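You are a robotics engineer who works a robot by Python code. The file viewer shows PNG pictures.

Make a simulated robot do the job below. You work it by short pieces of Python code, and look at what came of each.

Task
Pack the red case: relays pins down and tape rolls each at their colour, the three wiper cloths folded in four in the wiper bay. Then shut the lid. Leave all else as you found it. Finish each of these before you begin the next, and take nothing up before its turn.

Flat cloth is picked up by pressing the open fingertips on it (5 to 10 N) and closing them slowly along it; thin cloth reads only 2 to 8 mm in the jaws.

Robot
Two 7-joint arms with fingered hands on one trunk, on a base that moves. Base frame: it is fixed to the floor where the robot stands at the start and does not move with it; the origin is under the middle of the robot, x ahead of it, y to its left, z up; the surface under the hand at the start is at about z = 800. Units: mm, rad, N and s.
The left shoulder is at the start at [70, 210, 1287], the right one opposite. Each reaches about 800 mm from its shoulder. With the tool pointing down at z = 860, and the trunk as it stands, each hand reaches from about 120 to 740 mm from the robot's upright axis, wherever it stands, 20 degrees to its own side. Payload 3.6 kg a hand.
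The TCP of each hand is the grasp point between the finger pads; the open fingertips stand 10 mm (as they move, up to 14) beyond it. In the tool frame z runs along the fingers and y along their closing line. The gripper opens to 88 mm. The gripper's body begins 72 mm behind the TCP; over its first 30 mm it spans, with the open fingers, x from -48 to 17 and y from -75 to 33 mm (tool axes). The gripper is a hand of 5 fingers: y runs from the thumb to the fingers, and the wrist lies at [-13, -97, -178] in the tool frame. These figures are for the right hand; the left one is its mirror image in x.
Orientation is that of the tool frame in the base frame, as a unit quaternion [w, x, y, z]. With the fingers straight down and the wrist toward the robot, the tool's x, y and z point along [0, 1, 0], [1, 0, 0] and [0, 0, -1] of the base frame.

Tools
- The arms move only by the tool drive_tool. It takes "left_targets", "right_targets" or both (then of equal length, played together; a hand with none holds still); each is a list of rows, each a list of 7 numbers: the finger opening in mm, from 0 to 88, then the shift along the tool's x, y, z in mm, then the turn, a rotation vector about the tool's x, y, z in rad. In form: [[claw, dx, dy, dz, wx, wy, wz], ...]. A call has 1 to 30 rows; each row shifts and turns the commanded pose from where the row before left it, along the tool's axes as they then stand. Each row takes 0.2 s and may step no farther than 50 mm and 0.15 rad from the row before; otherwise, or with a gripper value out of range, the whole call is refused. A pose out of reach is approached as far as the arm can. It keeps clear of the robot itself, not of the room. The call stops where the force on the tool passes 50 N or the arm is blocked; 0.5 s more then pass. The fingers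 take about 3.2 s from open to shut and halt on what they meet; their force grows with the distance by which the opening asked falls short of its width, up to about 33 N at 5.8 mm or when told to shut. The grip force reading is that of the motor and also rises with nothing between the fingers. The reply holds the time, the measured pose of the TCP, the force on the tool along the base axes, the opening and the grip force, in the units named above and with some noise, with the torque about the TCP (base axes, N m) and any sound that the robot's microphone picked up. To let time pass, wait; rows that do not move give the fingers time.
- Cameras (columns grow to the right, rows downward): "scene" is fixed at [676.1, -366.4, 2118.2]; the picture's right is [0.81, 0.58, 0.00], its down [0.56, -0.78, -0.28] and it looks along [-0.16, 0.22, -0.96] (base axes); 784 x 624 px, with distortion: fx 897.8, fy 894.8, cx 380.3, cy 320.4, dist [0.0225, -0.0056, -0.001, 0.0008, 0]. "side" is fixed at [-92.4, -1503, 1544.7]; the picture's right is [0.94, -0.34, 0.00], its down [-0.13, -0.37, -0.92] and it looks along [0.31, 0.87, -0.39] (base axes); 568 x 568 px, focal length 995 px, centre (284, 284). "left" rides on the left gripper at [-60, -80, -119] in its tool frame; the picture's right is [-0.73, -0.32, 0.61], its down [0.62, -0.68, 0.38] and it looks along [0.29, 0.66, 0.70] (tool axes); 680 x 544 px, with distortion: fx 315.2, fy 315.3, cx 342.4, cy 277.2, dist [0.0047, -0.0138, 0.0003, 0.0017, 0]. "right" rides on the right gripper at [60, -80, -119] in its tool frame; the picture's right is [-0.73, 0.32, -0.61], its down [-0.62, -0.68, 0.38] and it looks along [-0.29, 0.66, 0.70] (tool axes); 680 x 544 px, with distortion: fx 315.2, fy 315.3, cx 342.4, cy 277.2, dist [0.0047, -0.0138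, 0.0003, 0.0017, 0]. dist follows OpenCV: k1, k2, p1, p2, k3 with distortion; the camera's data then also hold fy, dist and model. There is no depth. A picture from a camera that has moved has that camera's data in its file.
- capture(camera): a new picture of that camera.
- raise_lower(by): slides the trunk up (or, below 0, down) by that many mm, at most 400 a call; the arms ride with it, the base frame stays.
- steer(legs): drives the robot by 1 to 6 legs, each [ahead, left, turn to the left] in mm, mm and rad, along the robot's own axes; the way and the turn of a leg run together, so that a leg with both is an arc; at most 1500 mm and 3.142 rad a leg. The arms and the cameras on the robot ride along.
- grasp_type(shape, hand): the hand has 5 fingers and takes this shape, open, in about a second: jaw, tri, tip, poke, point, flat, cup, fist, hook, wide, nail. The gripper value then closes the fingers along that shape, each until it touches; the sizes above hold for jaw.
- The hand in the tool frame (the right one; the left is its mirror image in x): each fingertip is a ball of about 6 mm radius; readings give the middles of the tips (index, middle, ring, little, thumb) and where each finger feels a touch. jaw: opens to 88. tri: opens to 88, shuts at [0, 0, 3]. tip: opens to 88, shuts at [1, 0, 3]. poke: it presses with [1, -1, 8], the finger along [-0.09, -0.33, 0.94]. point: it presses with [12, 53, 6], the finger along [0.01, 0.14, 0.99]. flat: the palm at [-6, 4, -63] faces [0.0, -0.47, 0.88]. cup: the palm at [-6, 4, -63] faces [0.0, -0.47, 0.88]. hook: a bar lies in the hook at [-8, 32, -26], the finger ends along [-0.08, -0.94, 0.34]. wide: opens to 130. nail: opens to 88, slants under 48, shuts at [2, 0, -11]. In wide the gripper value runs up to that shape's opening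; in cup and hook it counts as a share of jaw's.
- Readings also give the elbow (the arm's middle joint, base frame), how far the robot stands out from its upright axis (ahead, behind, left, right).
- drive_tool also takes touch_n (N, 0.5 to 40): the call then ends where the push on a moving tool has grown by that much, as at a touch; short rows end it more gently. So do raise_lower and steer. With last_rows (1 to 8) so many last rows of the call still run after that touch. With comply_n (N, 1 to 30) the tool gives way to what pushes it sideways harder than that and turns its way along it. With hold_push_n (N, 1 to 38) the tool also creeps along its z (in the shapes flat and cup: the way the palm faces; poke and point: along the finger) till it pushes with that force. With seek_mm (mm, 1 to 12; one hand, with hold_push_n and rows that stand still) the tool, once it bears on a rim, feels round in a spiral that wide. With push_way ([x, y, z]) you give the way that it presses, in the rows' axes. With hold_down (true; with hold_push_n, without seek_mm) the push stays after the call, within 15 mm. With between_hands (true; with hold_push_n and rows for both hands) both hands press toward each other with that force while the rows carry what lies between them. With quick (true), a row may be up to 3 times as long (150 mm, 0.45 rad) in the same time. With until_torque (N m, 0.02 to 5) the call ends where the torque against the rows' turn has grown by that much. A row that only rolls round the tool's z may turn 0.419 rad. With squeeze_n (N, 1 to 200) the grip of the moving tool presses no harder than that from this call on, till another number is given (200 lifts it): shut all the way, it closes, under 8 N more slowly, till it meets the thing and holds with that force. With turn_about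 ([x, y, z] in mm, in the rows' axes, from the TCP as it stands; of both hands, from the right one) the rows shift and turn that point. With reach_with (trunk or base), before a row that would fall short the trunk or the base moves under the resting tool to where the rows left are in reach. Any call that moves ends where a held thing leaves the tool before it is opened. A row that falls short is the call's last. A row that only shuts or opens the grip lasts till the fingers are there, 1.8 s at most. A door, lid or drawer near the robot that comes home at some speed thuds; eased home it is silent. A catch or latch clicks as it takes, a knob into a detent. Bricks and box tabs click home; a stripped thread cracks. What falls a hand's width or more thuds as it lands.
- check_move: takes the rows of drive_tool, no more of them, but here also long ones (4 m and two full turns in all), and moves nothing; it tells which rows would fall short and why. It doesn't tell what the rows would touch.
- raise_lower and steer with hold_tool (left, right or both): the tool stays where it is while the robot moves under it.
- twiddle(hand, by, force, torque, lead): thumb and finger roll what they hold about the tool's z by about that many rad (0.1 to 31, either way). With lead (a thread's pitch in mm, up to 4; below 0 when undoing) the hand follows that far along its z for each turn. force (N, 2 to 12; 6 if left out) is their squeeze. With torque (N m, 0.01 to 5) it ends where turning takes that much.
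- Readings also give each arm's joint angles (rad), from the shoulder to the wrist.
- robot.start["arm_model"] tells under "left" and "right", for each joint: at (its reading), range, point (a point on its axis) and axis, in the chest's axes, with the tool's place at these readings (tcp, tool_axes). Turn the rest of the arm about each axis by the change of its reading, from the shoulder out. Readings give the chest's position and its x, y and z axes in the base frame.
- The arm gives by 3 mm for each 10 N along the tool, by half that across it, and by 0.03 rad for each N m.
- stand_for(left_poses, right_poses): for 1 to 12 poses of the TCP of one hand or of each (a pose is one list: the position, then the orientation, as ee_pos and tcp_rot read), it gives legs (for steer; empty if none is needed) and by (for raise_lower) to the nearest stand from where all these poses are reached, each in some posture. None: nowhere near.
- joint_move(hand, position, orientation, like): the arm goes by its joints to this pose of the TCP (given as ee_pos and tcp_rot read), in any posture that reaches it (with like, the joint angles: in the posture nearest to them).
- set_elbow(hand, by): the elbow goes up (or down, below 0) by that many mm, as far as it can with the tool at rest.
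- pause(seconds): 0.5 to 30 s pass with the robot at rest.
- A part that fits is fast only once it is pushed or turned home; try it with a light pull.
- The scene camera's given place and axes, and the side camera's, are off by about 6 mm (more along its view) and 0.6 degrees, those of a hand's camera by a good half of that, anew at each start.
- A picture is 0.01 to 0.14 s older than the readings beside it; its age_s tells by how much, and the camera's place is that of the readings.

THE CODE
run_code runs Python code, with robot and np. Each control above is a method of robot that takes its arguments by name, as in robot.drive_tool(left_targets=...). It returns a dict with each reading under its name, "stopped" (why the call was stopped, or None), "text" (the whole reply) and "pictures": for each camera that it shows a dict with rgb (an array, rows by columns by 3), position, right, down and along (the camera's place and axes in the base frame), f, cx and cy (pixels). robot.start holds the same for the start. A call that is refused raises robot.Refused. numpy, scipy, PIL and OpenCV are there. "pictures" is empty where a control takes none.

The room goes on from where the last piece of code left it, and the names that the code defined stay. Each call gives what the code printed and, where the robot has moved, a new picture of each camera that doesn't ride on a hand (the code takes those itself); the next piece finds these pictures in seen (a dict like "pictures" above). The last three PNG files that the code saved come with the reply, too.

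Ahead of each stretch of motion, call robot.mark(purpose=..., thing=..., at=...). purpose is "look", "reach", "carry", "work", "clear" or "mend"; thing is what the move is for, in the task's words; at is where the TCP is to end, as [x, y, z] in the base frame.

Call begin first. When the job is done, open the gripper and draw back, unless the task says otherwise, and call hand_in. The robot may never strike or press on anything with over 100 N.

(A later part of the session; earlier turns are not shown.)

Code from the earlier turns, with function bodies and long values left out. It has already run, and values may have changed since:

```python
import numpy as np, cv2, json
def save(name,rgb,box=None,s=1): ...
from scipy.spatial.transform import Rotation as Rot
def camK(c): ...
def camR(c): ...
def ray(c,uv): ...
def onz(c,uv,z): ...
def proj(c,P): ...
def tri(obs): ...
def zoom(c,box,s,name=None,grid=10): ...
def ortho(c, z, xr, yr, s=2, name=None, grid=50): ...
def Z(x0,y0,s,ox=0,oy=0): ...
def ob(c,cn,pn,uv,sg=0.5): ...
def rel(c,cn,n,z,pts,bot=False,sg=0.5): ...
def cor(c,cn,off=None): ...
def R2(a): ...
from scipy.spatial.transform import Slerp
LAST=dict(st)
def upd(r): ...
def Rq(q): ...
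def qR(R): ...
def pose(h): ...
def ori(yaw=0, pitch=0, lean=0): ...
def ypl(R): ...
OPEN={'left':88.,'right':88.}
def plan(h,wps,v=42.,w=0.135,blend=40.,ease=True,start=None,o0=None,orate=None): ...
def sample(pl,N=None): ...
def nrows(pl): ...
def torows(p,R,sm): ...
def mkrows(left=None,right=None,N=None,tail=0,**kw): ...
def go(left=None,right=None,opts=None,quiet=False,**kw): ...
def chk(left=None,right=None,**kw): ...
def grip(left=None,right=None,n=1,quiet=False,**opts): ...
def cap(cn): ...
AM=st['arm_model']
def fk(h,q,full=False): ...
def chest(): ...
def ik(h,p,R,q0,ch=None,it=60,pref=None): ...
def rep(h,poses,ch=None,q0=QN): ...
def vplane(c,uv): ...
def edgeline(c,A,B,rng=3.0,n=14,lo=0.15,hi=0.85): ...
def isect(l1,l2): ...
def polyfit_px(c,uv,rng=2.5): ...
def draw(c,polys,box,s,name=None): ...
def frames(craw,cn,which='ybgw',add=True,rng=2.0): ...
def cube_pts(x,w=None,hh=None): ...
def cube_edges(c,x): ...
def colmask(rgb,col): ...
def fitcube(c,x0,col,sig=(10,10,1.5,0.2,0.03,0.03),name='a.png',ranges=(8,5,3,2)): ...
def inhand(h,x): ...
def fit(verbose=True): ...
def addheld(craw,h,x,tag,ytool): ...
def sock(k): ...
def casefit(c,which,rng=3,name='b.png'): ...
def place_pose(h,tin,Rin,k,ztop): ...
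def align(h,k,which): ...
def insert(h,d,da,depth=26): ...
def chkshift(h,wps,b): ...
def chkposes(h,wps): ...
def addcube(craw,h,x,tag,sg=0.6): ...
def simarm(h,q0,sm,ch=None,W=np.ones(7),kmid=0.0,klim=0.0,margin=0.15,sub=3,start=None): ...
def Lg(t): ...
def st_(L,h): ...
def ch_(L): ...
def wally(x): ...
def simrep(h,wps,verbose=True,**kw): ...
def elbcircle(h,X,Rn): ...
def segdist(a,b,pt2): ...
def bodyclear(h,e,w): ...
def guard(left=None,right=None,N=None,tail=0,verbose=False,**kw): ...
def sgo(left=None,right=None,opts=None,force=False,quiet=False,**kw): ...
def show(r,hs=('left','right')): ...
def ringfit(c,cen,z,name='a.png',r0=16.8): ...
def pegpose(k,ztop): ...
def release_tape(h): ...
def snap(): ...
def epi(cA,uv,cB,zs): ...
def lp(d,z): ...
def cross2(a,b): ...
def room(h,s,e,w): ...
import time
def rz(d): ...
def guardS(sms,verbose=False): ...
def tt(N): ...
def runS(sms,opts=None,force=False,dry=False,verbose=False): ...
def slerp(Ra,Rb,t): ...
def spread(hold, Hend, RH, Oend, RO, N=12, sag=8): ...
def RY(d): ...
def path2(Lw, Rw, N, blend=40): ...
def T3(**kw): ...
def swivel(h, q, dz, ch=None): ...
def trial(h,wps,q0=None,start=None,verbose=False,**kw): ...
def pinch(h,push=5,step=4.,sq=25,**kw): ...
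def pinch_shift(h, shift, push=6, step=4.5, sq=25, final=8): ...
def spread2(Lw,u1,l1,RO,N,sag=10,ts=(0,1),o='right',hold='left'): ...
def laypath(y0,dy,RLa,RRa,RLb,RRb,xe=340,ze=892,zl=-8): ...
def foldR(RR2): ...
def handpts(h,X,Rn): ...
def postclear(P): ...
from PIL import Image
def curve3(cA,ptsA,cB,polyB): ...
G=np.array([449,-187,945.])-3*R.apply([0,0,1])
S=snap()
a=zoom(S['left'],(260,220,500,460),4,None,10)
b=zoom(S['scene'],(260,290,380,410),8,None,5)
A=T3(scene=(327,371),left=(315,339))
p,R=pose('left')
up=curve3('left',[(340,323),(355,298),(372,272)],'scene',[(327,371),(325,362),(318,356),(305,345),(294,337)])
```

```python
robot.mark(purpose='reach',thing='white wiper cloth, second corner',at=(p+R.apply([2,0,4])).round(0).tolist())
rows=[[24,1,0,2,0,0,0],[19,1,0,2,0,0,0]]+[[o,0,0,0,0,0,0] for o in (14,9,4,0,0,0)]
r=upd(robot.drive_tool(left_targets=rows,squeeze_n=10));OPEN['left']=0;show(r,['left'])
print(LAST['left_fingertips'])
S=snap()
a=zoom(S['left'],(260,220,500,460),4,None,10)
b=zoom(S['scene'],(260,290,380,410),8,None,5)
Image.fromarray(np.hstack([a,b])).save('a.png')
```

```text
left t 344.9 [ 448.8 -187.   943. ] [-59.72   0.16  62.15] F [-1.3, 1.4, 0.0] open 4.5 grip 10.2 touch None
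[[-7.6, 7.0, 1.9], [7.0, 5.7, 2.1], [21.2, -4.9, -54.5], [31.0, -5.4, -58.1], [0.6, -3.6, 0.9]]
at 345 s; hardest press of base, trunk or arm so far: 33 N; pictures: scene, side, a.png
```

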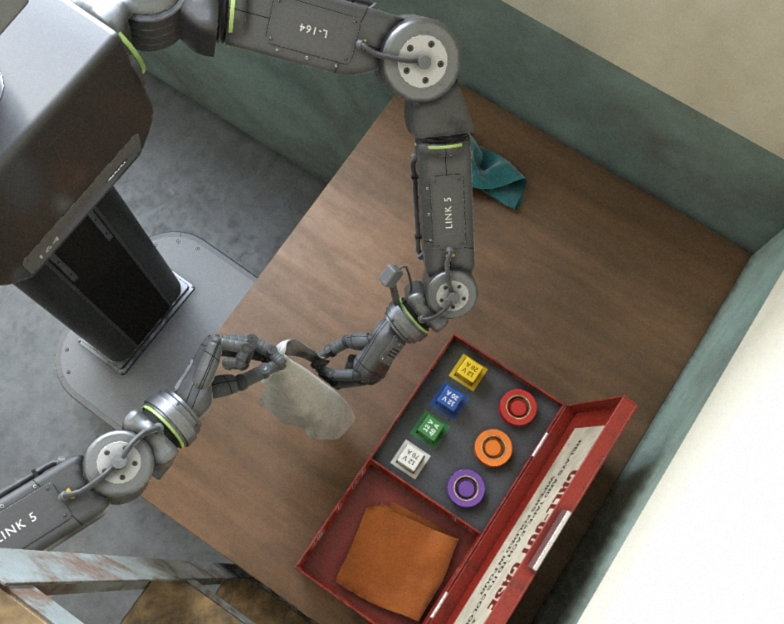

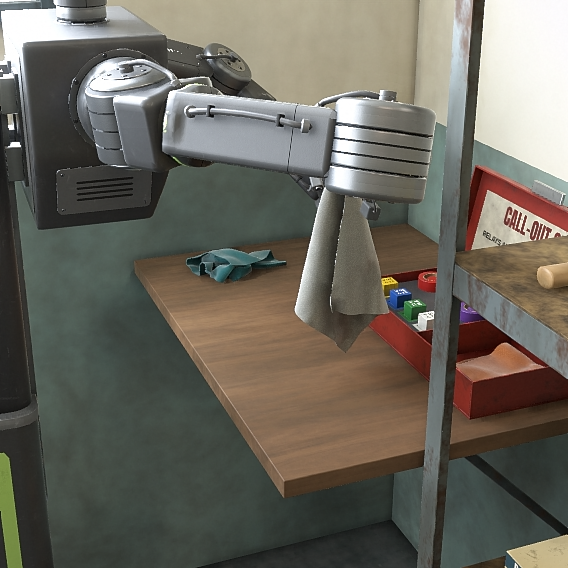

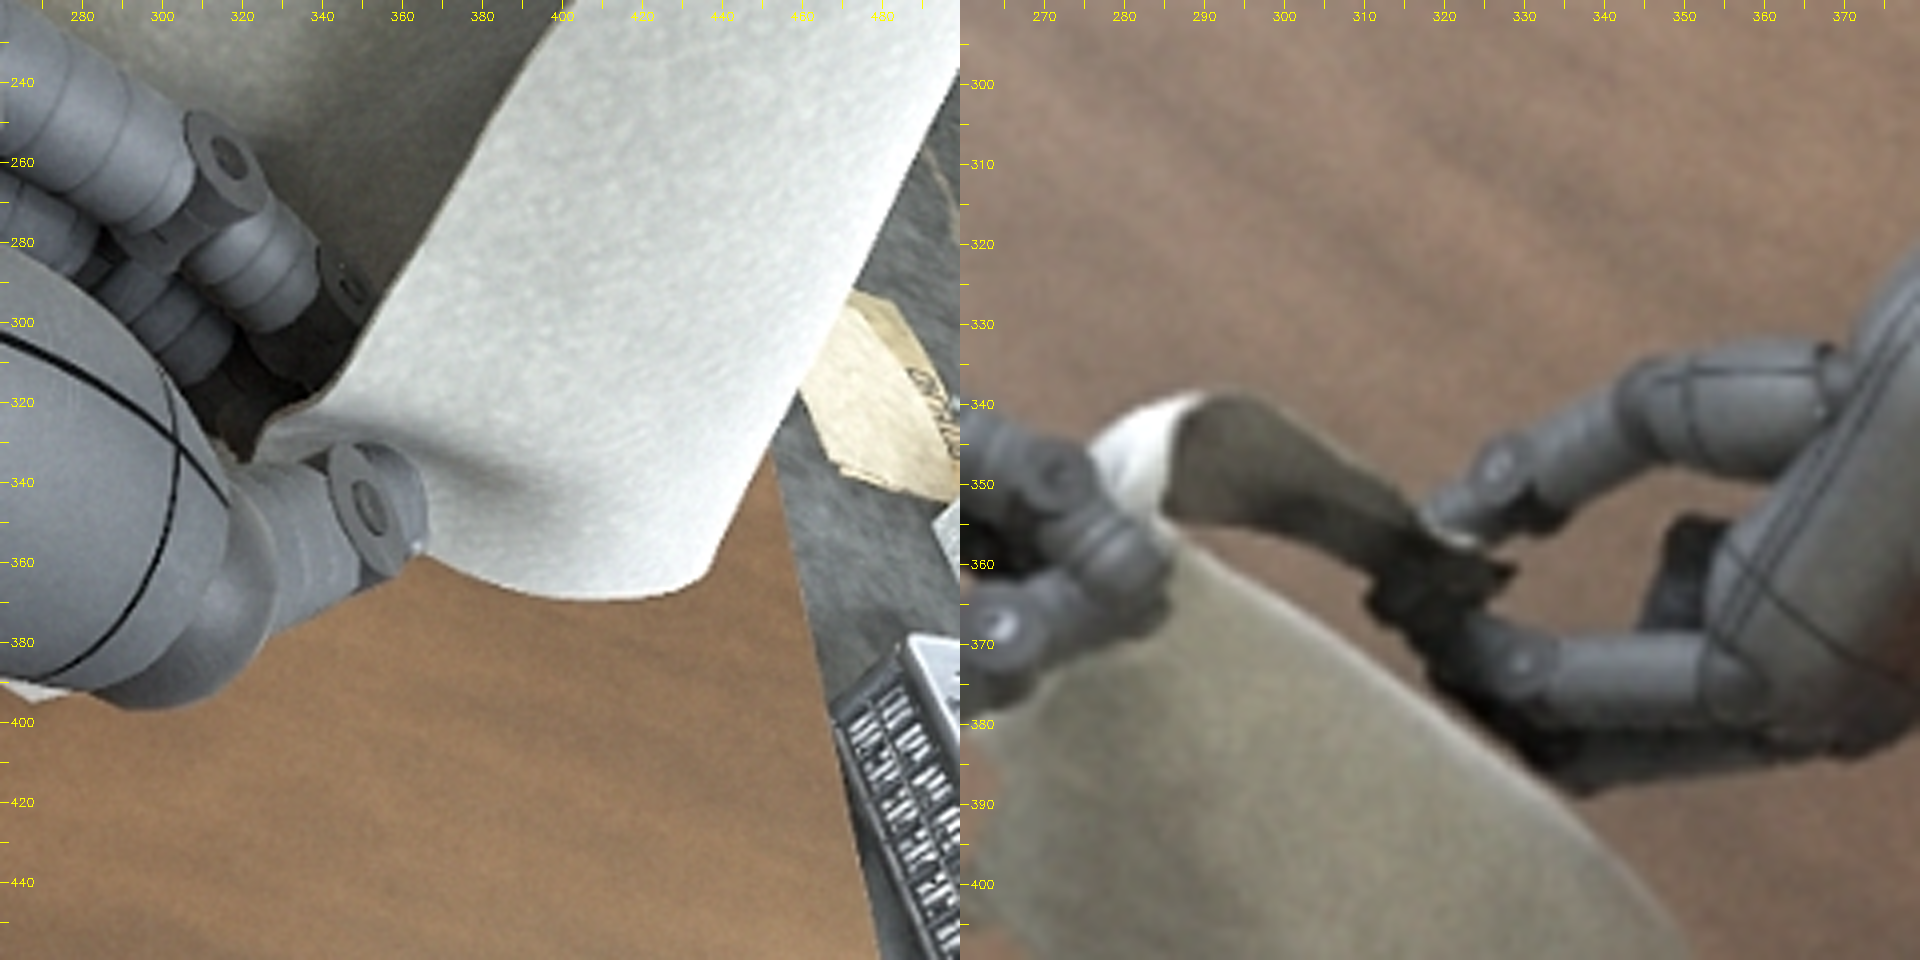

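```python
RRs=ori(33,12,-4);RLs=ori(-28,12,0)
sm=spread2([((512,-257,1074),RRs,0)],(0,1,0),219,RLs,18,sag=10,o='left',hold='right')
runS(sm,dry=True,verbose=True)
print([round(postclear(handpts('right',a,b))) for a,b,_ in sm['right']])
print([round(min(np.linalg.norm(x-y) for x in handpts('right',a[0],a[1]) for y in handpts('left',b[0],b[1]))) for a,b in zip(sm['right'],sm['left'])])
```

```text
right: 18 rows, joint margin 0.13 (j4, row 8), room 31, worst swing 25, body 129, err 0, end q [ 1.28  0.76 -1.46  2.21  0.69 -1.04  1.03] elbow [ 345. -634. 1217.] OK
    [ 454. -249. 1155.] [133.   2.  72.] [ 1.68  1.05 -1.95  2.31  0.02  0.16  0.01] [ 290. -695. 1293.]
    [ 457. -249. 1150.] [128.   7.  69.] [ 1.64  1.05 -1.92  2.33  0.08  0.08  0.04] [ 290. -695. 1285.]
    [ 461. -250. 1145.] [123.  11.  66.] [ 1.58  1.05 -1.87  2.34  0.12 -0.    0.08] [ 290. -695. 1277.]
    [ 465. -250. 1140.] [118.  14.  62.] [ 1.53  1.05 -1.82  2.36  0.16 -0.09  0.13] [ 290. -694. 1268.]
    [ 468. -251. 1135.] [112.  17.  58.] [ 1.47  1.04 -1.76  2.37  0.2  -0.18  0.19] [ 291. -693. 1260.]
    [ 472. -251. 1130.] [106.  20.  53.] [ 1.42  1.03 -1.71  2.38  0.22 -0.27  0.26] [ 293. -690. 1252.]
    [ 476. -252. 1125.] [99. 22. 48.] [ 1.38  1.01 -1.67  2.38  0.24 -0.36  0.33] [ 296. -687. 1245.]
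    [ 479. -252. 1119.] [92. 24. 43.] [ 1.35  0.99 -1.63  2.39  0.27 -0.44  0.4 ] [ 300. -683. 1239.]
    [ 483. -253. 1114.] [86. 25. 37.] [ 1.32  0.97 -1.61  2.38  0.3  -0.53  0.48] [ 304. -679. 1234.]
    [ 486. -253. 1109.] [78. 25. 31.] [ 1.31  0.94 -1.58  2.38  0.33 -0.61  0.56] [ 309. -674. 1230.]
    [ 490. -254. 1104.] [71. 25. 26.] [ 1.3   0.92 -1.56  2.37  0.37 -0.69  0.63] [ 315. -669. 1227.]
    [ 494. -254. 1099.] [64. 24. 20.] [ 1.29  0.89 -1.54  2.35  0.42 -0.76  0.7 ] [ 320. -663. 1225.]
    [ 497. -255. 1094.] [57. 23. 14.] [ 1.29  0.86 -1.52  2.33  0.46 -0.83  0.77] [ 326. -657. 1223.]
    [ 501. -255. 1089.] [51. 21.  9.] [ 1.28  0.84 -1.5   2.31  0.52 -0.89  0.84] [ 331. -651. 1221.]
    [ 505. -256. 1084.] [45. 18.  4.] [ 1.28  0.81 -1.49  2.28  0.57 -0.95  0.91] [ 336. -645. 1220.]
    [ 508. -256. 1079.] [39. 15.  0.] [ 1.28  0.79 -1.47  2.25  0.63 -1.    0.97] [ 341. -639. 1219.]
    [ 511. -257. 1076.] [35. 13. -3.] [ 1.28  0.77 -1.46  2.22  0.67 -1.03  1.02] [ 344. -635. 1218.]
    [ 512. -257. 1074.] [33. 12. -4.] [ 1.28  0.76 -1.46  2.21  0.69 -1.04  1.03] [ 345. -634. 1217.]
left: 18 rows, joint margin 0.00 (j3, row 12), room 39, worst swing 25, body 119, err 25, end q [ 2.24  1.17 -2.57  2.06 -1.27  0.22  3.  ] elbow [ 236.  254. 1348.] NOT OK
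    [ 451. -179.  944.] [-59.  -0.  60.] [ 1.31  0.63 -2.06  1.38 -0.14  0.91  2.27] [ 365.  138. 1204.]
    [ 455. -164.  947.] [-57.  -0.  56.] [ 1.36  0.69 -2.08  1.45 -0.18  0.84  2.27] [ 358.  154. 1217.]
    [ 458. -150.  951.] [-54.  -0.  52.] [ 1.41  0.75 -2.11  1.53 -0.21  0.76  2.28] [ 350.  168. 1230.]
    [ 462. -137.  956.] [-52.  -0.  49.] [ 1.46  0.8  -2.14  1.59 -0.25  0.69  2.3 ] [ 342.  181. 1242.]
    [ 466. -124.  962.] [-50.  -0.  45.] [ 1.52  0.85 -2.18  1.66 -0.29  0.62  2.32] [ 334.  193. 1255.]
    [ 470. -113.  968.] [-48.   0.  41.] [ 1.58  0.89 -2.22  1.72 -0.34  0.55  2.35] [ 325.  202. 1269.]
    [ 474. -102.  975.] [-46.   1.  37.] [ 1.66  0.93 -2.27  1.79 -0.39  0.47  2.38] [ 316.  211. 1282.]
    [477. -91. 983.] [-44.   1.  33.] [ 1.74  0.96 -2.34  1.85 -0.45  0.4   2.43] [ 309.  217. 1296.]
    [481. -82. 991.] [-42.   2.  29.] [ 1.84  0.97 -2.42  1.9  -0.5   0.32  2.48] [ 302.  221. 1312.]
    [485. -73. 999.] [-40.   3.  26.] [ 1.95  0.97 -2.52  1.96 -0.55  0.24  2.53] [ 297.  222. 1330.]
    [ 489.  -65. 1009.] [-38.   4.  22.] [ 2.02  1.   -2.56  2.01 -0.84  0.19  2.81] [ 287.  227. 1339.]
    [ 493.  -59. 1018.] [-36.   5.  18.] [ 2.06  1.03 -2.57  2.04 -1.05  0.18  2.99] [ 278.  233. 1342.]
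    [ 497.  -53. 1029.] [-34.   6.  14.] [ 2.09  1.06 -2.57  2.04 -1.11  0.19  3.  ] [ 269.  238. 1344.]
    [ 500.  -47. 1039.] [-33.   7.  11.] [ 2.13  1.09 -2.57  2.05 -1.15  0.19  3.  ] [ 260.  242. 1346.]
    [ 504.  -43. 1051.] [-31.   9.   7.] [ 2.17  1.11 -2.57  2.05 -1.19  0.2   3.  ] [ 252.  246. 1347.]
    [ 508.  -40. 1062.] [-29.  10.   4.] [ 2.2   1.14 -2.57  2.06 -1.23  0.21  3.  ] [ 244.  250. 1348.]
    [ 511.  -39. 1070.] [-28.  12.   1.] [ 2.23  1.16 -2.57  2.06 -1.26  0.22  3.  ] [ 238.  253. 1348.]
    [ 512.  -38. 1074.] [-28.  12.   0.] [ 2.24  1.17 -2.57  2.06 -1.27  0.22  3.  ] [ 236.  254. 1348.]
   right_targets max step 6.2 0.122
   left_targets max step 15.6 0.077
left hand would fall short: row 12, 13, 14, 15, 16, 17 (row 12: joint 3, 7 at its end (1 is at the shoulder); short by 5.0 mm and 0.035 rad; another posture of the arm reaches the last pose; with reach_with the robot looks for a place from which the rows are in reach)
[85, 90, 97, 103, 109, 115, 121, 126, 131, 136, 137, 138, 139, 141, 142, 144, 145, 146]
[233, 229, 226, 224, 221, 214, 207, 201, 196, 193, 191, 189, 184, 180, 177, 176, 176, 177]
at 345 s; hardest press of base, trunk or arm so far: 33 N; pictures: scene, side
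```

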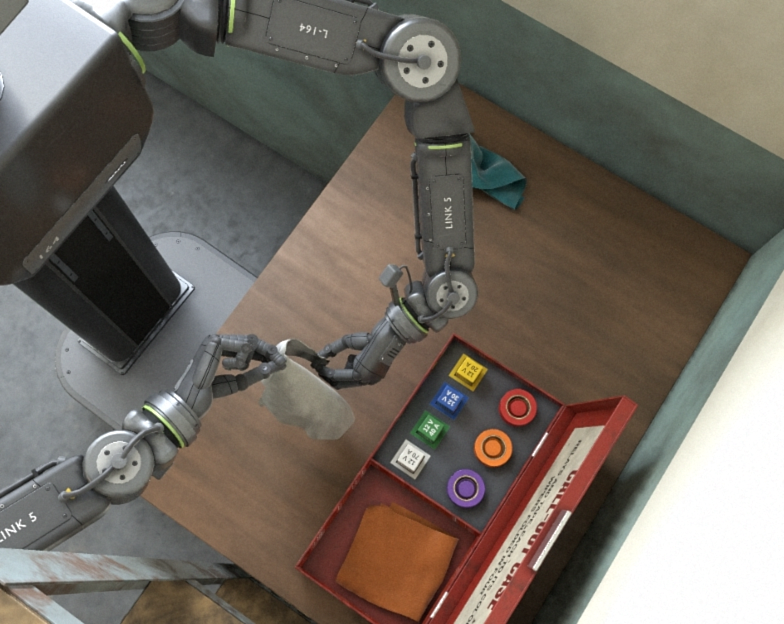

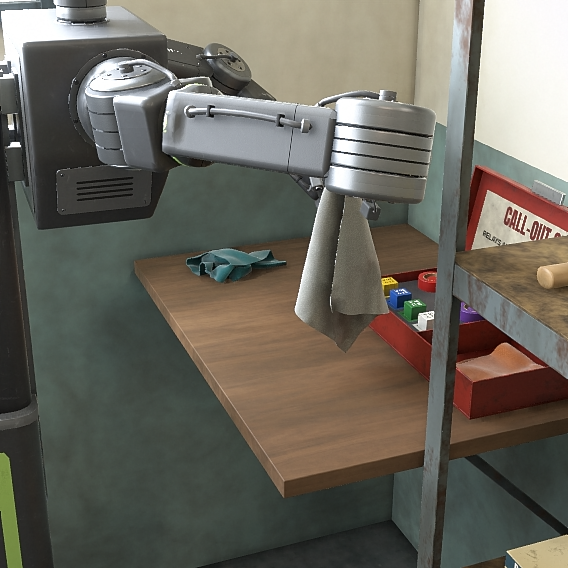

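```python
import copy
def simseq(h,q,sms):
    o=simarm(h,q,sms);rg=np.array(AM[h]['range']);c,A_=chest();s=c+A_@np.array(AM[h]['point'][1])
    mg=np.array([np.minimum(a[0]-rg[:,0],rg[:,1]-a[0]) for a in o]);i,j=np.unravel_index(mg.argmin(),mg.shape)
    print(f"   {h} margin {mg.min():.2f} j{j+1} row {i+1} room {min(room(h,s,a[1],a[2]) for a in o):.0f} body {min(bodyclear(h,a[1],a[2]) for a in o):.0f} err {max(a[3] for a in o):.0f} end q {o[-1][0].round(2)} elbow {o[-1][1].round(0)}")
    return o[-1][0]
for dz in(-40,-70,-100,-130):
    q,e=swivel('left',LAST['left_joint angles'],dz);print(dz,q.round(2),e.round(0))
    q=simseq('left',q,sm['left'])
    lay=sample(plan('left',[((510,-33,1028),ori(-30,8,0),0),((452,-45,998),ori(-32,5),0),((388,-45,936),ori(-34,2),0),((342,-45,884),ori(-35),0)],start=sm['left'][-1][:2],blend=25),15)
    q=simseq('left',q,lay)
    fo=sample(plan('left',[((392,-45,884),ori(-30,-4),0),((450,-45,861),ori(-26,-9),0),((485,-45,821),ori(-22,-14),0)],start=lay[-1][:2],blend=25),10)
    q=simseq('left',q,fo)
```

```text
-40 [ 1.08  0.66 -1.69  1.36 -0.48  0.99  2.49] [ 342.  143. 1159.]
   left margin 0.00 j3 row 12 room 39 body 119 err 25 end q [ 2.24  1.17 -2.57  2.06 -1.27  0.22  3.  ] elbow [ 236.  254. 1348.]
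   left margin 0.00 j3 row 1 room 9 body 156 err 52 end q [ 0.4   1.39 -1.24  2.16 -1.94  0.29  3.  ] elbow [ 155.  275. 1211.]
   left margin 0.00 j7 row 1 room 19 body 56 err 29 end q [ 0.05  0.25 -0.2   1.77 -2.82  1.37  3.  ] elbow [158.  49. 987.]
-70 [ 0.92  0.66 -1.42  1.36 -0.72  1.07  2.62] [ 324.  143. 1129.]
   left margin 0.00 j3 row 12 room 39 body 116 err 25 end q [ 2.24  1.17 -2.57  2.06 -1.27  0.22  3.  ] elbow [ 236.  254. 1348.]
   left margin 0.00 j3 row 1 room 9 body 156 err 52 end q [ 0.4   1.39 -1.24  2.16 -1.94  0.29  3.  ] elbow [ 155.  275. 1211.]
   left margin 0.00 j7 row 1 room 19 body 56 err 29 end q [ 0.05  0.25 -0.2   1.77 -2.82  1.37  3.  ] elbow [158.  49. 987.]
-100 [ 0.76  0.62 -1.15  1.36 -0.93  1.18  2.73] [ 305.  135. 1099.]
   left margin 0.00 j3 row 12 room 39 body 109 err 25 end q [ 2.24  1.17 -2.57  2.06 -1.27  0.22  3.  ] elbow [ 236.  254. 1348.]
   left margin 0.00 j3 row 1 room 9 body 156 err 52 end q [ 0.4   1.39 -1.24  2.16 -1.94  0.29  3.  ] elbow [ 155.  275. 1211.]
   left margin 0.00 j7 row 1 room 19 body 56 err 29 end q [ 0.05  0.25 -0.2   1.77 -2.82  1.37  3.  ] elbow [158.  49. 987.]
-130 [ 0.61  0.54 -0.88  1.36 -1.14  1.31  2.81] [ 286.  117. 1069.]
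   left margin 0.00 j3 row 12 room 39 body 98 err 25 end q [ 2.24  1.17 -2.57  2.06 -1.27  0.22  3.  ] elbow [ 236.  254. 1348.]
   left margin 0.00 j3 row 1 room 9 body 156 err 52 end q [ 0.4   1.39 -1.24  2.16 -1.94  0.29  3.  ] elbow [ 155.  275. 1211.]
   left margin 0.00 j7 row 1 room 19 body 56 err 29 end q [ 0.05  0.25 -0.2   1.77 -2.82  1.37  3.  ] elbow [158.  49. 987.]
at 345 s; hardest press of base, trunk or arm so far: 33 N; pictures: none, as the robot has not moved
```

```python
def reori(smh,Rs,ts):
    N=len(smh);sl=Slerp(ts,Rot.concatenate(Rs));t=tt(N)
    return [(a,sl(float(np.clip(x,0,1))),o) for (a,b,o),x in zip(smh,t)]
RL0=pose('left')[1]
for mid,tm in [(ori(-25,10,50),.45),(ori(-15,10,45),.5),(ori(-25,25,40),.5),(ori(-30,30,40),.5),(ori(-10,20,40),.5),(ori(-5,10,40),.55),(ori(-20,25,30),.6)]:
  for dz in (0,-70):
    print(ypl(mid),tm,dz)
    q=swivel('left',LAST['left_joint angles'],dz)[0] if dz else LAST['left_joint angles']
    q=simseq('left',q,reori(sm['left'],[RL0,mid,RLs],[0,tm,1]))
```

```text
[-25.  10.  50.] 0.45 0
   left margin 0.00 j3 row 13 room 37 body 120 err 34 end q [ 2.23  1.15 -2.57  2.05 -1.11  0.17  2.88] elbow [ 239.  252. 1349.]
[-25.  10.  50.] 0.45 -70
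   left margin 0.00 j3 row 13 room 32 body 116 err 25 end q [ 2.24  1.17 -2.57  2.06 -1.27  0.22  3.  ] elbow [ 236.  254. 1348.]
[-15.  10.  45.] 0.5 0
   left margin 0.00 j3 row 18 room 32 body 120 err 0 end q [ 2.25  1.11 -2.57  2.3   0.62 -0.53  1.24] elbow [ 247.  246. 1358.]
[-15.  10.  45.] 0.5 -70
   left margin 0.00 j3 row 18 room 31 body 117 err 0 end q [ 2.25  1.11 -2.57  2.3   0.62 -0.53  1.24] elbow [ 247.  246. 1358.]
[-25.  25.  40.] 0.5 0
   left margin 0.00 j3 row 17 room 25 body 120 err 0 end q [ 2.24  1.11 -2.57  2.3   0.62 -0.53  1.24] elbow [ 247.  246. 1358.]
[-25.  25.  40.] 0.5 -70
   left margin 0.00 j3 row 18 room 24 body 117 err 0 end q [ 2.25  1.11 -2.57  2.3   0.62 -0.53  1.24] elbow [ 247.  246. 1358.]
[-30.  30.  40.] 0.5 0
   left margin 0.00 j3 row 18 room 25 body 120 err 0 end q [ 2.25  1.11 -2.57  2.3   0.62 -0.53  1.24] elbow [ 247.  246. 1358.]
[-30.  30.  40.] 0.5 -70
   left margin 0.00 j3 row 18 room 23 body 116 err 0 end q [ 2.25  1.11 -2.57  2.3   0.62 -0.53  1.24] elbow [ 247.  246. 1358.]
[-10.  20.  40.] 0.5 0
   left margin 0.22 j4 row 18 room 21 body 121 err 0 end q [ 1.58  1.29 -1.79  2.3   0.81 -0.73  0.85] elbow [ 227.  265. 1278.]
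[-10.  20.  40.] 0.5 -70
   left margin 0.00 j3 row 18 room 27 body 117 err 0 end q [ 2.24  1.11 -2.56  2.3   0.62 -0.53  1.24] elbow [ 247.  246. 1358.]
[-5. 10. 40.] 0.55 0
   left margin 0.00 j3 row 17 room 29 body 121 err 0 end q [ 2.24  1.11 -2.56  2.3   0.62 -0.53  1.24] elbow [ 247.  246. 1358.]
[-5. 10. 40.] 0.55 -70
   left margin 0.00 j7 row 8 room 36 body 117 err 0 end q [ 2.24  1.11 -2.56  2.3   0.62 -0.53  1.24] elbow [ 247.  246. 1358.]
[-20.  25.  30.] 0.6 0
   left margin 0.22 j4 row 18 room 21 body 120 err 0 end q [ 1.98  1.23 -2.24  2.3   0.74 -0.63  1.02] elbow [ 236.  259. 1317.]
[-20.  25.  30.] 0.6 -70
   left margin 0.00 j3 row 18 room 25 body 117 err 0 end q [ 2.24  1.11 -2.56  2.3   0.62 -0.53  1.24] elbow [ 247.  246. 1358.]
at 345 s; hardest press of base, trunk or arm so far: 33 N; pictures: none, as the robot has not moved
```

```python
def jori(h,smh,q0,q1,e5=0.5):
    c,A_=chest();q0=np.array(q0,float);q1=np.array(q1,float);out=[]
    for (X,Rn,o),t in zip(smh,tt(len(smh))):
        q=q0+(q1-q0)*t
        t5=min(1,t/e5);t5=t5*t5*(3-2*t5)*0.7+0.3*t5
        d=(q1[4]-q0[4])*(t5-t);q[4]+=d;q[6]-=d*np.cos(q[5])
        for k in range(20):
            P,T,pts,axs=fk(h,q,True);J=np.cross(axs,P-pts).T[:,:4]
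            q[:4]+=np.linalg.pinv(J)@(A_.T@(X-c)-P)
        out.append((X,Rot.from_matrix(A_@fk(h,q)[1]),o))
    return out
q=simseq('left',LAST['left_joint angles'],reori(sm['left'],[RL0,ori(-10,20,40),RLs],[0,.5,1]))
q1,e=swivel('left',q,-50);print(q1.round(2),e)
for e5 in(.4,.55,.7):
    sl_=jori('left',sm['left'],LAST['left_joint angles'],q1,e5)
    print(e5,[ypl(b).round(0).tolist() for a,b,_ in sl_[1::2]])
    for dq in(0,.05,-.05):
        qq=swivel('left',LAST['left_joint angles'],dq*200)[0]
        simseq('left',qq,sl_)
```

```text
left margin 0.22 j4 row 18 room 21 body 121 err 0 end q [ 1.58  1.29 -1.79  2.3   0.81 -0.73  0.85] elbow [ 227.  265. 1278.]
[ 0.97  1.27 -1.12  2.3   0.86 -0.87  0.68] [ 218.11612134  262.91879306 1228.15475095]
0.4 [[-47.0, 7.0, 62.0], [-28.0, 13.0, 61.0], [-18.0, 17.0, 55.0], [-18.0, 17.0, 44.0], [-20.0, 17.0, 34.0], [-21.0, 16.0, 24.0], [-24.0, 14.0, 14.0], [-26.0, 13.0, 5.0], [-28.0, 12.0, 0.0]]
   left margin 0.18 j3 row 18 room 26 body 121 err 0 end q [ 2.1   1.19 -2.39  2.3   0.7  -0.59  1.1 ] elbow [ 240.  255. 1333.]
   left margin 0.22 j4 row 18 room 25 body 121 err 0 end q [ 1.92  1.24 -2.18  2.3   0.76 -0.65  0.99] elbow [ 234.  261. 1310.]
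   left margin 0.00 j3 row 18 room 27 body 122 err 0 end q [ 2.24  1.11 -2.56  2.3   0.62 -0.53  1.24] elbow [ 247.  246. 1358.]
0.55 [[-49.0, 6.0, 60.0], [-33.0, 12.0, 59.0], [-22.0, 16.0, 53.0], [-18.0, 17.0, 44.0], [-20.0, 17.0, 34.0], [-21.0, 16.0, 24.0], [-24.0, 14.0, 14.0], [-26.0, 13.0, 5.0], [-28.0, 12.0, 0.0]]
   left margin 0.08 j3 row 18 room 27 body 121 err 0 end q [ 2.18  1.15 -2.49  2.3   0.66 -0.56  1.17] elbow [ 243.  251. 1346.]
   left margin 0.22 j4 row 18 room 26 body 120 err 0 end q [ 2.01  1.22 -2.28  2.3   0.74 -0.62  1.03] elbow [ 237.  258. 1320.]
   left margin 0.00 j3 row 18 room 28 body 122 err 0 end q [ 2.24  1.11 -2.57  2.3   0.62 -0.53  1.24] elbow [ 247.  246. 1358.]
0.7 [[-49.0, 5.0, 59.0], [-35.0, 11.0, 57.0], [-24.0, 15.0, 52.0], [-19.0, 17.0, 44.0], [-19.0, 17.0, 34.0], [-21.0, 16.0, 24.0], [-24.0, 14.0, 14.0], [-26.0, 13.0, 5.0], [-28.0, 12.0, 0.0]]
   left margin 0.04 j3 row 18 room 27 body 121 err 0 end q [ 2.22  1.13 -2.53  2.3   0.64 -0.54  1.21] elbow [ 245.  249. 1352.]
   left margin 0.22 j4 row 18 room 26 body 120 err 0 end q [ 2.05  1.21 -2.32  2.3   0.72 -0.61  1.06] elbow [ 238.  257. 1325.]
   left margin 0.00 j3 row 18 room 27 body 122 err 0 end q [ 2.25  1.11 -2.57  2.3   0.62 -0.53  1.24] elbow [ 247.  246. 1358.]
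at 345 s; hardest press of base, trunk or arm so far: 33 N; pictures: none, as the robot has not moved
```

```python
def evalp(h,q,sms):
    o=simarm(h,q,sms,sub=2);rg=np.array(AM[h]['range'])
    mg=np.array([np.minimum(a[0]-rg[:,0],rg[:,1]-a[0]) for a in o])
    return mg.min(),o[-1][0],o[-1][1]
qs=[swivel('left',LAST['left_joint angles'],d)[0] for d in(-8,8)]
res=[]
for y in(-20,-10,0):
  for p_ in(15,25,35):
    for l,tm in((40,.5),(25,.6),(12,.7)):
        sl_=reori(sm['left'],[RL0,ori(y,p_,l),RLs],[0,tm,1])
        ev=[evalp('left',q,sl_) for q in qs]
        res.append((max(e[2][2] for e in ev),min(e[0] for e in ev),y,p_,l,tm,ev[0][1].round(2)))
for r_ in sorted(res,key=lambda x:x[0])[:12]: print(r_)
```

```text
(np.float64(1215.0371089358393), np.float64(0.20339274439877064), 0, 35, 40, 0.5, array([ 0.84,  1.24, -0.97,  2.3 ,  0.87, -0.9 ,  0.64]))
(np.float64(1220.7107956659488), np.float64(0.21524881392226636), -10, 35, 40, 0.5, array([ 0.89,  1.25, -1.03,  2.3 ,  0.87, -0.89,  0.66]))
(np.float64(1242.9523719173112), np.float64(0.21121289915348784), 0, 25, 40, 0.5, array([ 1.14,  1.28, -1.3 ,  2.3 ,  0.85, -0.82,  0.73]))
(np.float64(1245.8455084261982), np.float64(0.21385223498753536), -20, 35, 25, 0.6, array([ 1.17,  1.29, -1.34,  2.3 ,  0.85, -0.82,  0.74]))
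(np.float64(1247.2048417022017), np.float64(0.19374895908115652), -10, 35, 25, 0.6, array([ 1.19,  1.29, -1.36,  2.3 ,  0.85, -0.81,  0.75]))
(np.float64(1257.1620504320035), np.float64(0.2156351126629299), -10, 25, 40, 0.5, array([ 1.31,  1.29, -1.5 ,  2.3 ,  0.84, -0.79,  0.78]))
(np.float64(1264.9492891667526), np.float64(0.21563751180755464), -20, 35, 40, 0.5, array([ 1.41,  1.29, -1.61,  2.3 ,  0.83, -0.76,  0.81]))
(np.float64(1266.2595665429449), np.float64(0.157476466655452), 0, 35, 25, 0.6, array([ 1.43,  1.29, -1.62,  2.3 ,  0.83, -0.76,  0.81]))
(np.float64(1299.7880091592758), np.float64(0.2157274561757938), 0, 15, 40, 0.5, array([ 1.82,  1.26, -2.06,  2.3 ,  0.78, -0.67,  0.94]))
(np.float64(1303.4101276029062), np.float64(0.18328987085565274), -20, 35, 12, 0.7, array([ 1.86,  1.26, -2.1 ,  2.3 ,  0.77, -0.66,  0.96]))
(np.float64(1333.9124431737662), np.float64(0.139012566672291), -10, 35, 12, 0.7, array([ 2.11,  1.19, -2.4 ,  2.3 ,  0.7 , -0.59,  1.1 ]))
(np.float64(1338.9312414078668), np.float64(0.13106703664319586), -10, 25, 25, 0.6, array([ 2.14,  1.17, -2.43,  2.3 ,  0.68, -0.57,  1.13]))
at 345 s; hardest press of base, trunk or arm so far: 33 N; pictures: none, as the robot has not moved
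```

```python
sm=spread2([((512,-259,1074),RRs,0)],(0,1,0),217,RLs,19,sag=10,o='left',hold='right')
sm['left']=reori(sm['left'],[RL0,ori(-10,33,40),RLs],[0,.5,1])
robot.mark(purpose='work',thing='white wiper cloth (spread by two corners)',at=[512,-42,1074])
runS(sm)
time.sleep(1.5);S=snap()
Image.fromarray(np.hstack([S['left']['rgb'],S['right']['rgb']])).resize((2040,816)).save('a.png')
print(LAST['left_joint angles'],LAST['right_joint angles'],LAST['right_fingertips'])
```

```text
right: 19 rows, joint margin 0.13 (j4, row 9), room 31, worst swing 25, body 130, err 0, end q [ 1.28  0.77 -1.46  2.21  0.69 -1.04  1.03] elbow [ 344. -635. 1218.] OK
left: 19 rows, joint margin 0.21 (j4, row 18), room 21, worst swing 21, body 121, err 0, end q [ 0.89  1.24 -1.03  2.3   0.86 -0.9   0.67] elbow [ 220.  260. 1218.] OK
   right_targets max step 5.9 0.115
   left_targets max step 14.6 0.135
right t 349.2 [ 512.2 -258.4 1074.9] [33.17 12.06 -3.79] F [0.7, -0.9, 0.2] open 0.0 grip 9.1 touch None
left t 349.2 [ 512.3  -42.6 1074.4] [-28.15  11.89   0.03] F [-0.3, -0.1, -0.2] open 4.5 grip 10.4 touch None
   elbows [220.0, 261.0, 1223.0] [344.0, -636.0, 1223.0]
[0.93, 1.248, -1.068, 2.307, 0.855, -0.894, 0.682] [1.304, 0.773, -1.48, 2.22, 0.684, -1.035, 1.051] [[6.0, 4.0, 3.9], [-6.4, -3.0, 2.1], [-20.9, -3.8, -54.8], [-31.0, -4.4, -58.4], [2.0, -2.8, 2.5]]
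at 349 s; hardest press of base, trunk or arm so far: 33 N; pictures: scene, side
```

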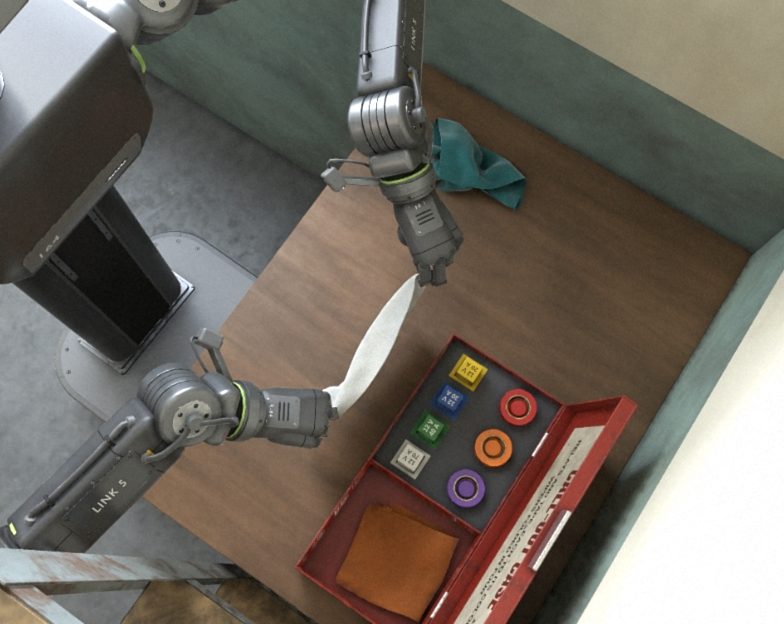

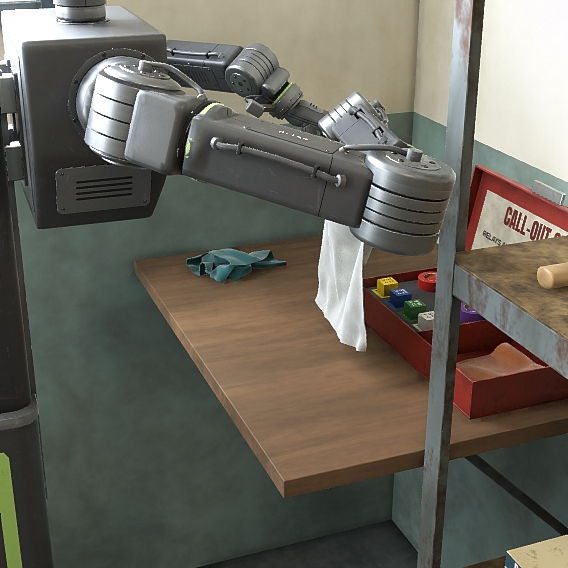

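```python
S=snap()
Image.fromarray(np.hstack([S['left']['rgb'],S['right']['rgb']])).resize((2040,816)).save('b.png')
a=zoom(S['left'],(280,270,440,430),5,None,10);b=zoom(S['right'],(240,270,400,430),5,None,10)
Image.fromarray(np.hstack([a,b])).save('c.png')
zoom(S['side'],(280,190,420,370),6,'d.png',10)
```

```text
at 349 s; hardest press of base, trunk or arm so far: 33 N; pictures: c.png, d.png
```

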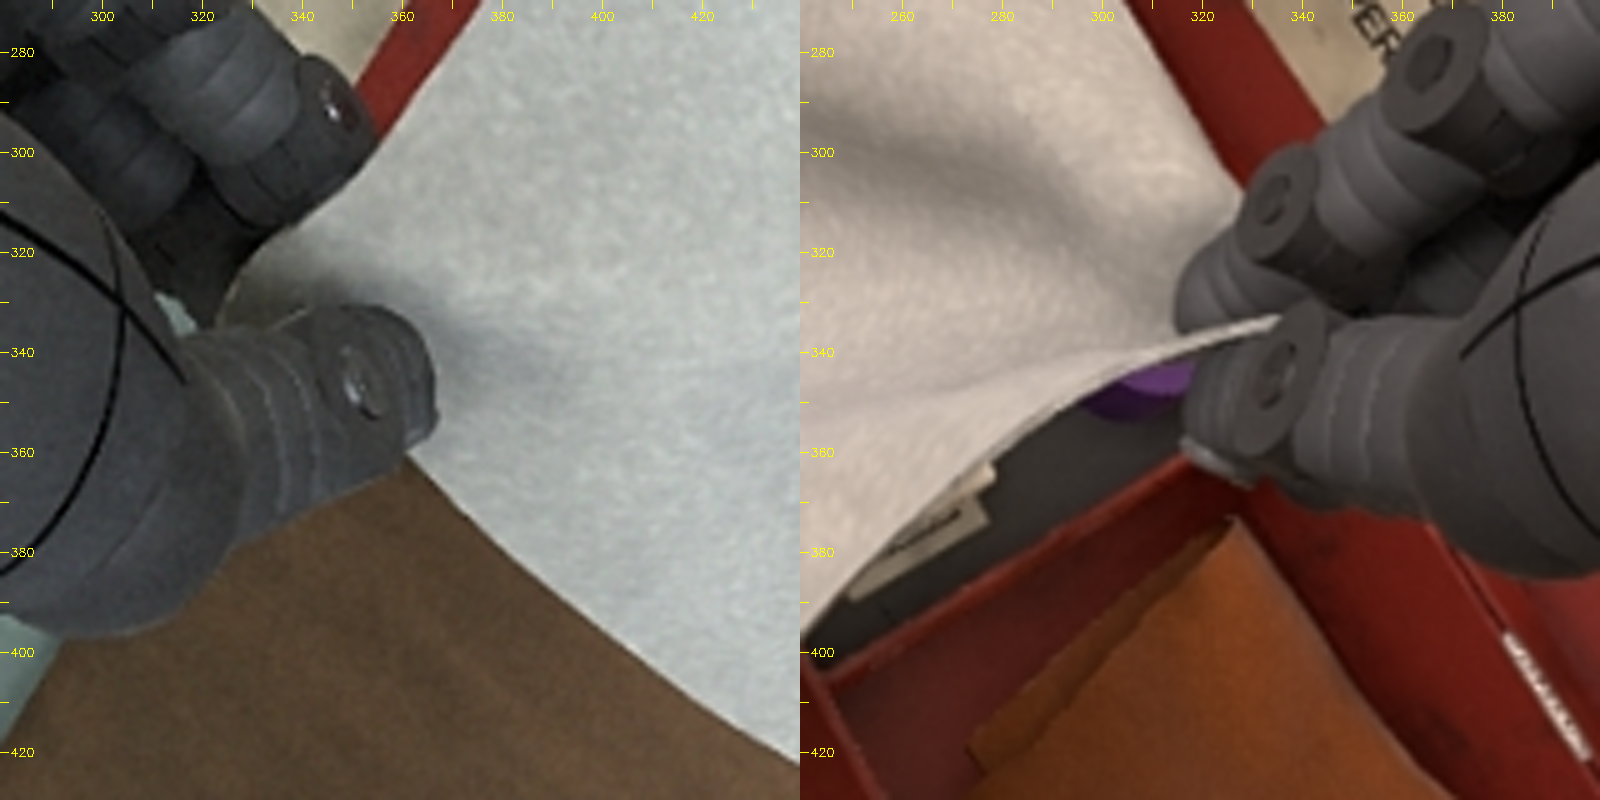

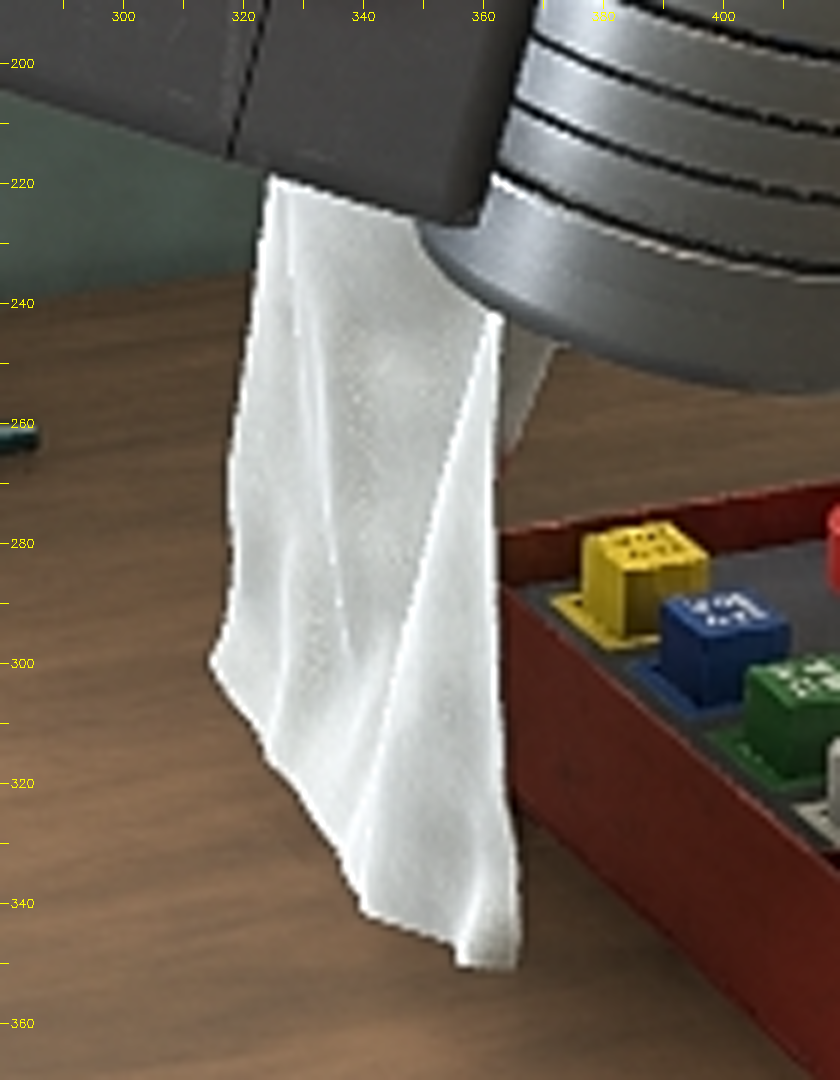

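```python
Image.fromarray(S['left']['rgb']).resize((1020,816)).save('l.png');Image.fromarray(S['right']['rgb']).resize((1020,816)).save('r.png')
zoom(S['scene'],(300,250,460,440),5,'s.png',10)
```

```text
at 349 s; hardest press of base, trunk or arm so far: 33 N; pictures: l.png, r.png, s.png
```

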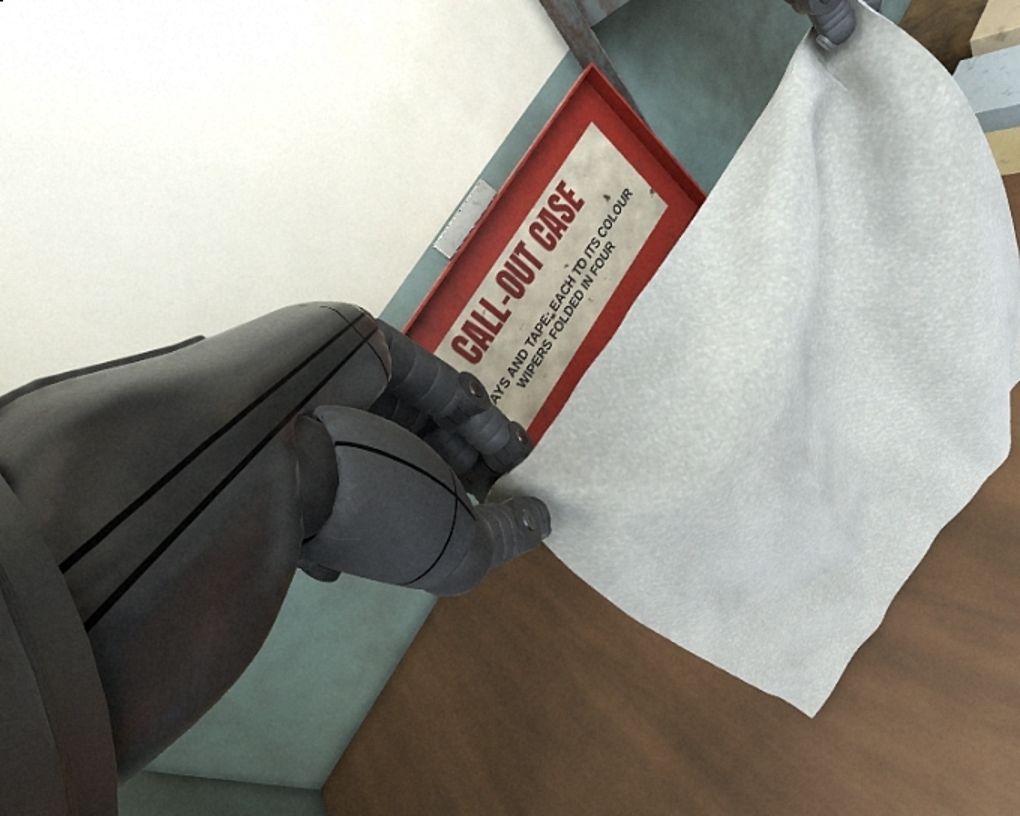

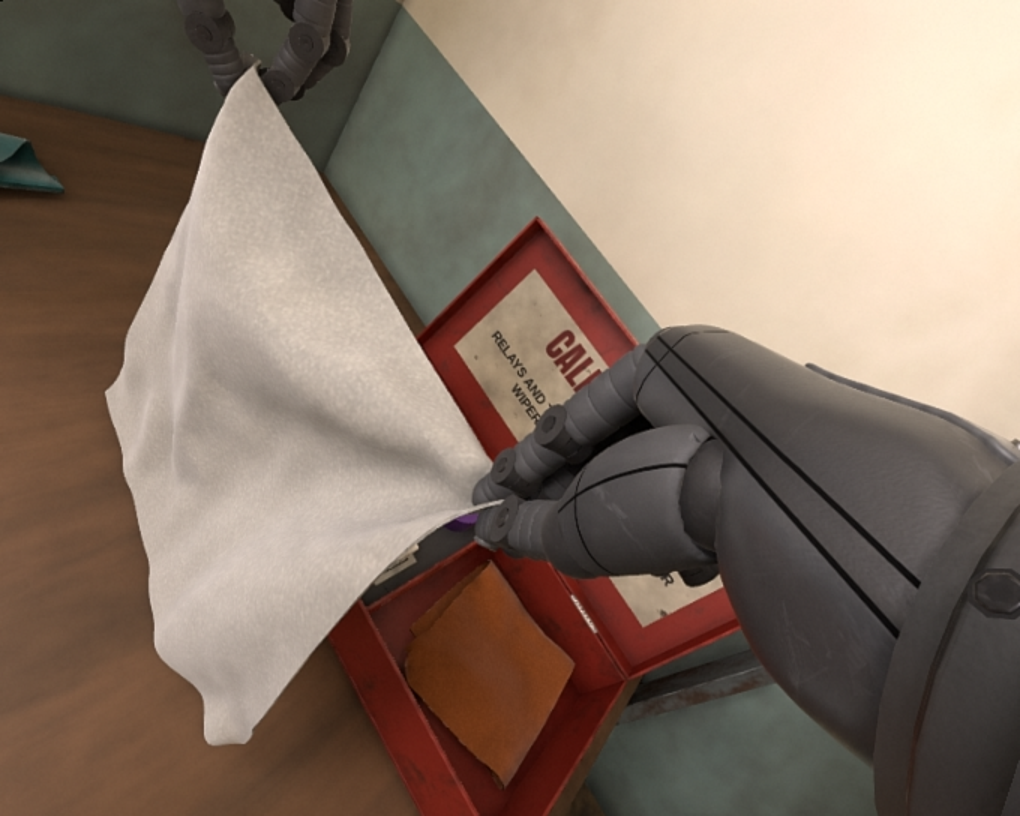

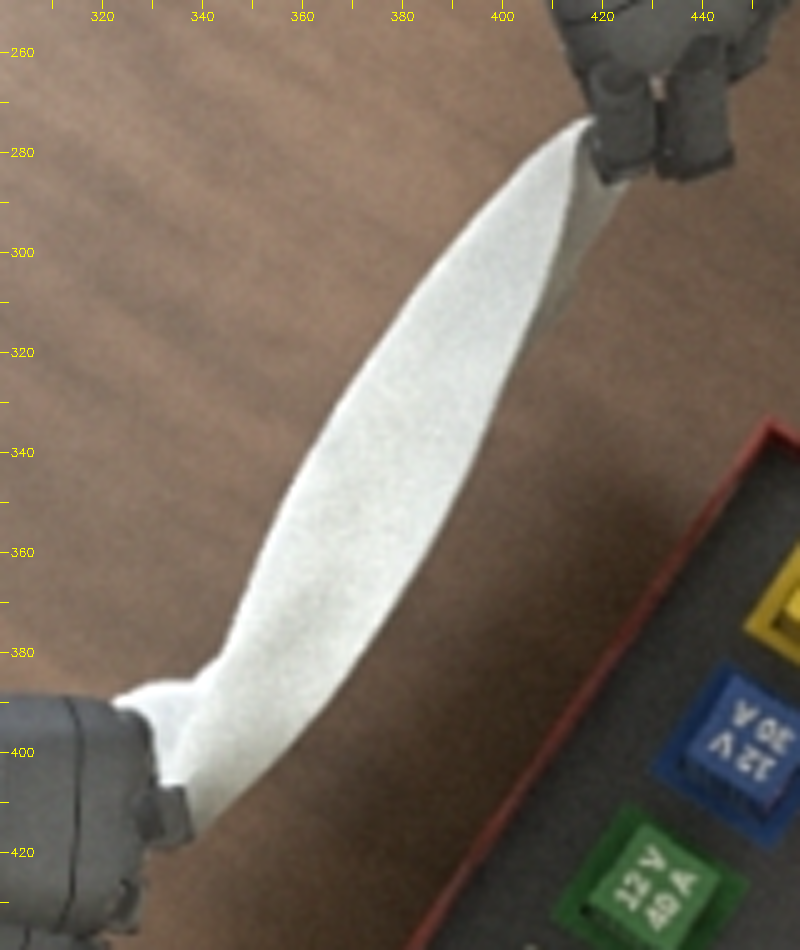

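```python
BL=T3(left=(541,477),right=(71,261),side=(315,300))
BR=T3(right=(138,494),side=(356,350.5));BR2=T3(right=(166,494),side=(365.5,350.5))
sm=laypath(-43,221,ori(-30,8,0),ori(31,10,-4),ori(-35,0,0),ori(33,0,-4),zl=-2)
runS(sm,dry=True)
```

```text
[494.2 -29.  833.7] [[np.float64(-0.2), np.float64(-0.2)], [np.float64(-0.5), np.float64(0.0)], [np.float64(0.1), np.float64(0.0)]]
[ 470.7 -263.4  851.6] [[np.float64(-1.4), np.float64(0.4)], [np.float64(0.6), np.float64(-0.1)]]
[ 484.  -274.4  855.4] [[np.float64(-4.7), np.float64(1.7)], [np.float64(2.1), np.float64(-0.6)]]
left: 15 rows, joint margin 0.08 (j4, row 11), room 21, worst swing 21, body 109, err 0, end q [ 0.41  1.31 -1.34  2.4   0.14 -0.75  0.93] elbow [ 164.  268. 1188.] OK
right: 15 rows, joint margin 0.15 (j4, row 11), room 31, worst swing -8, body 64, err 0, end q [ 0.84  0.73 -1.78  2.34  0.1  -1.19  1.29] elbow [ 292. -626. 1115.] OK
   left_targets max step 19.5 0.036
   right_targets max step 19.5 0.025
at 349 s; hardest press of base, trunk or arm so far: 33 N; pictures: scene, side
```

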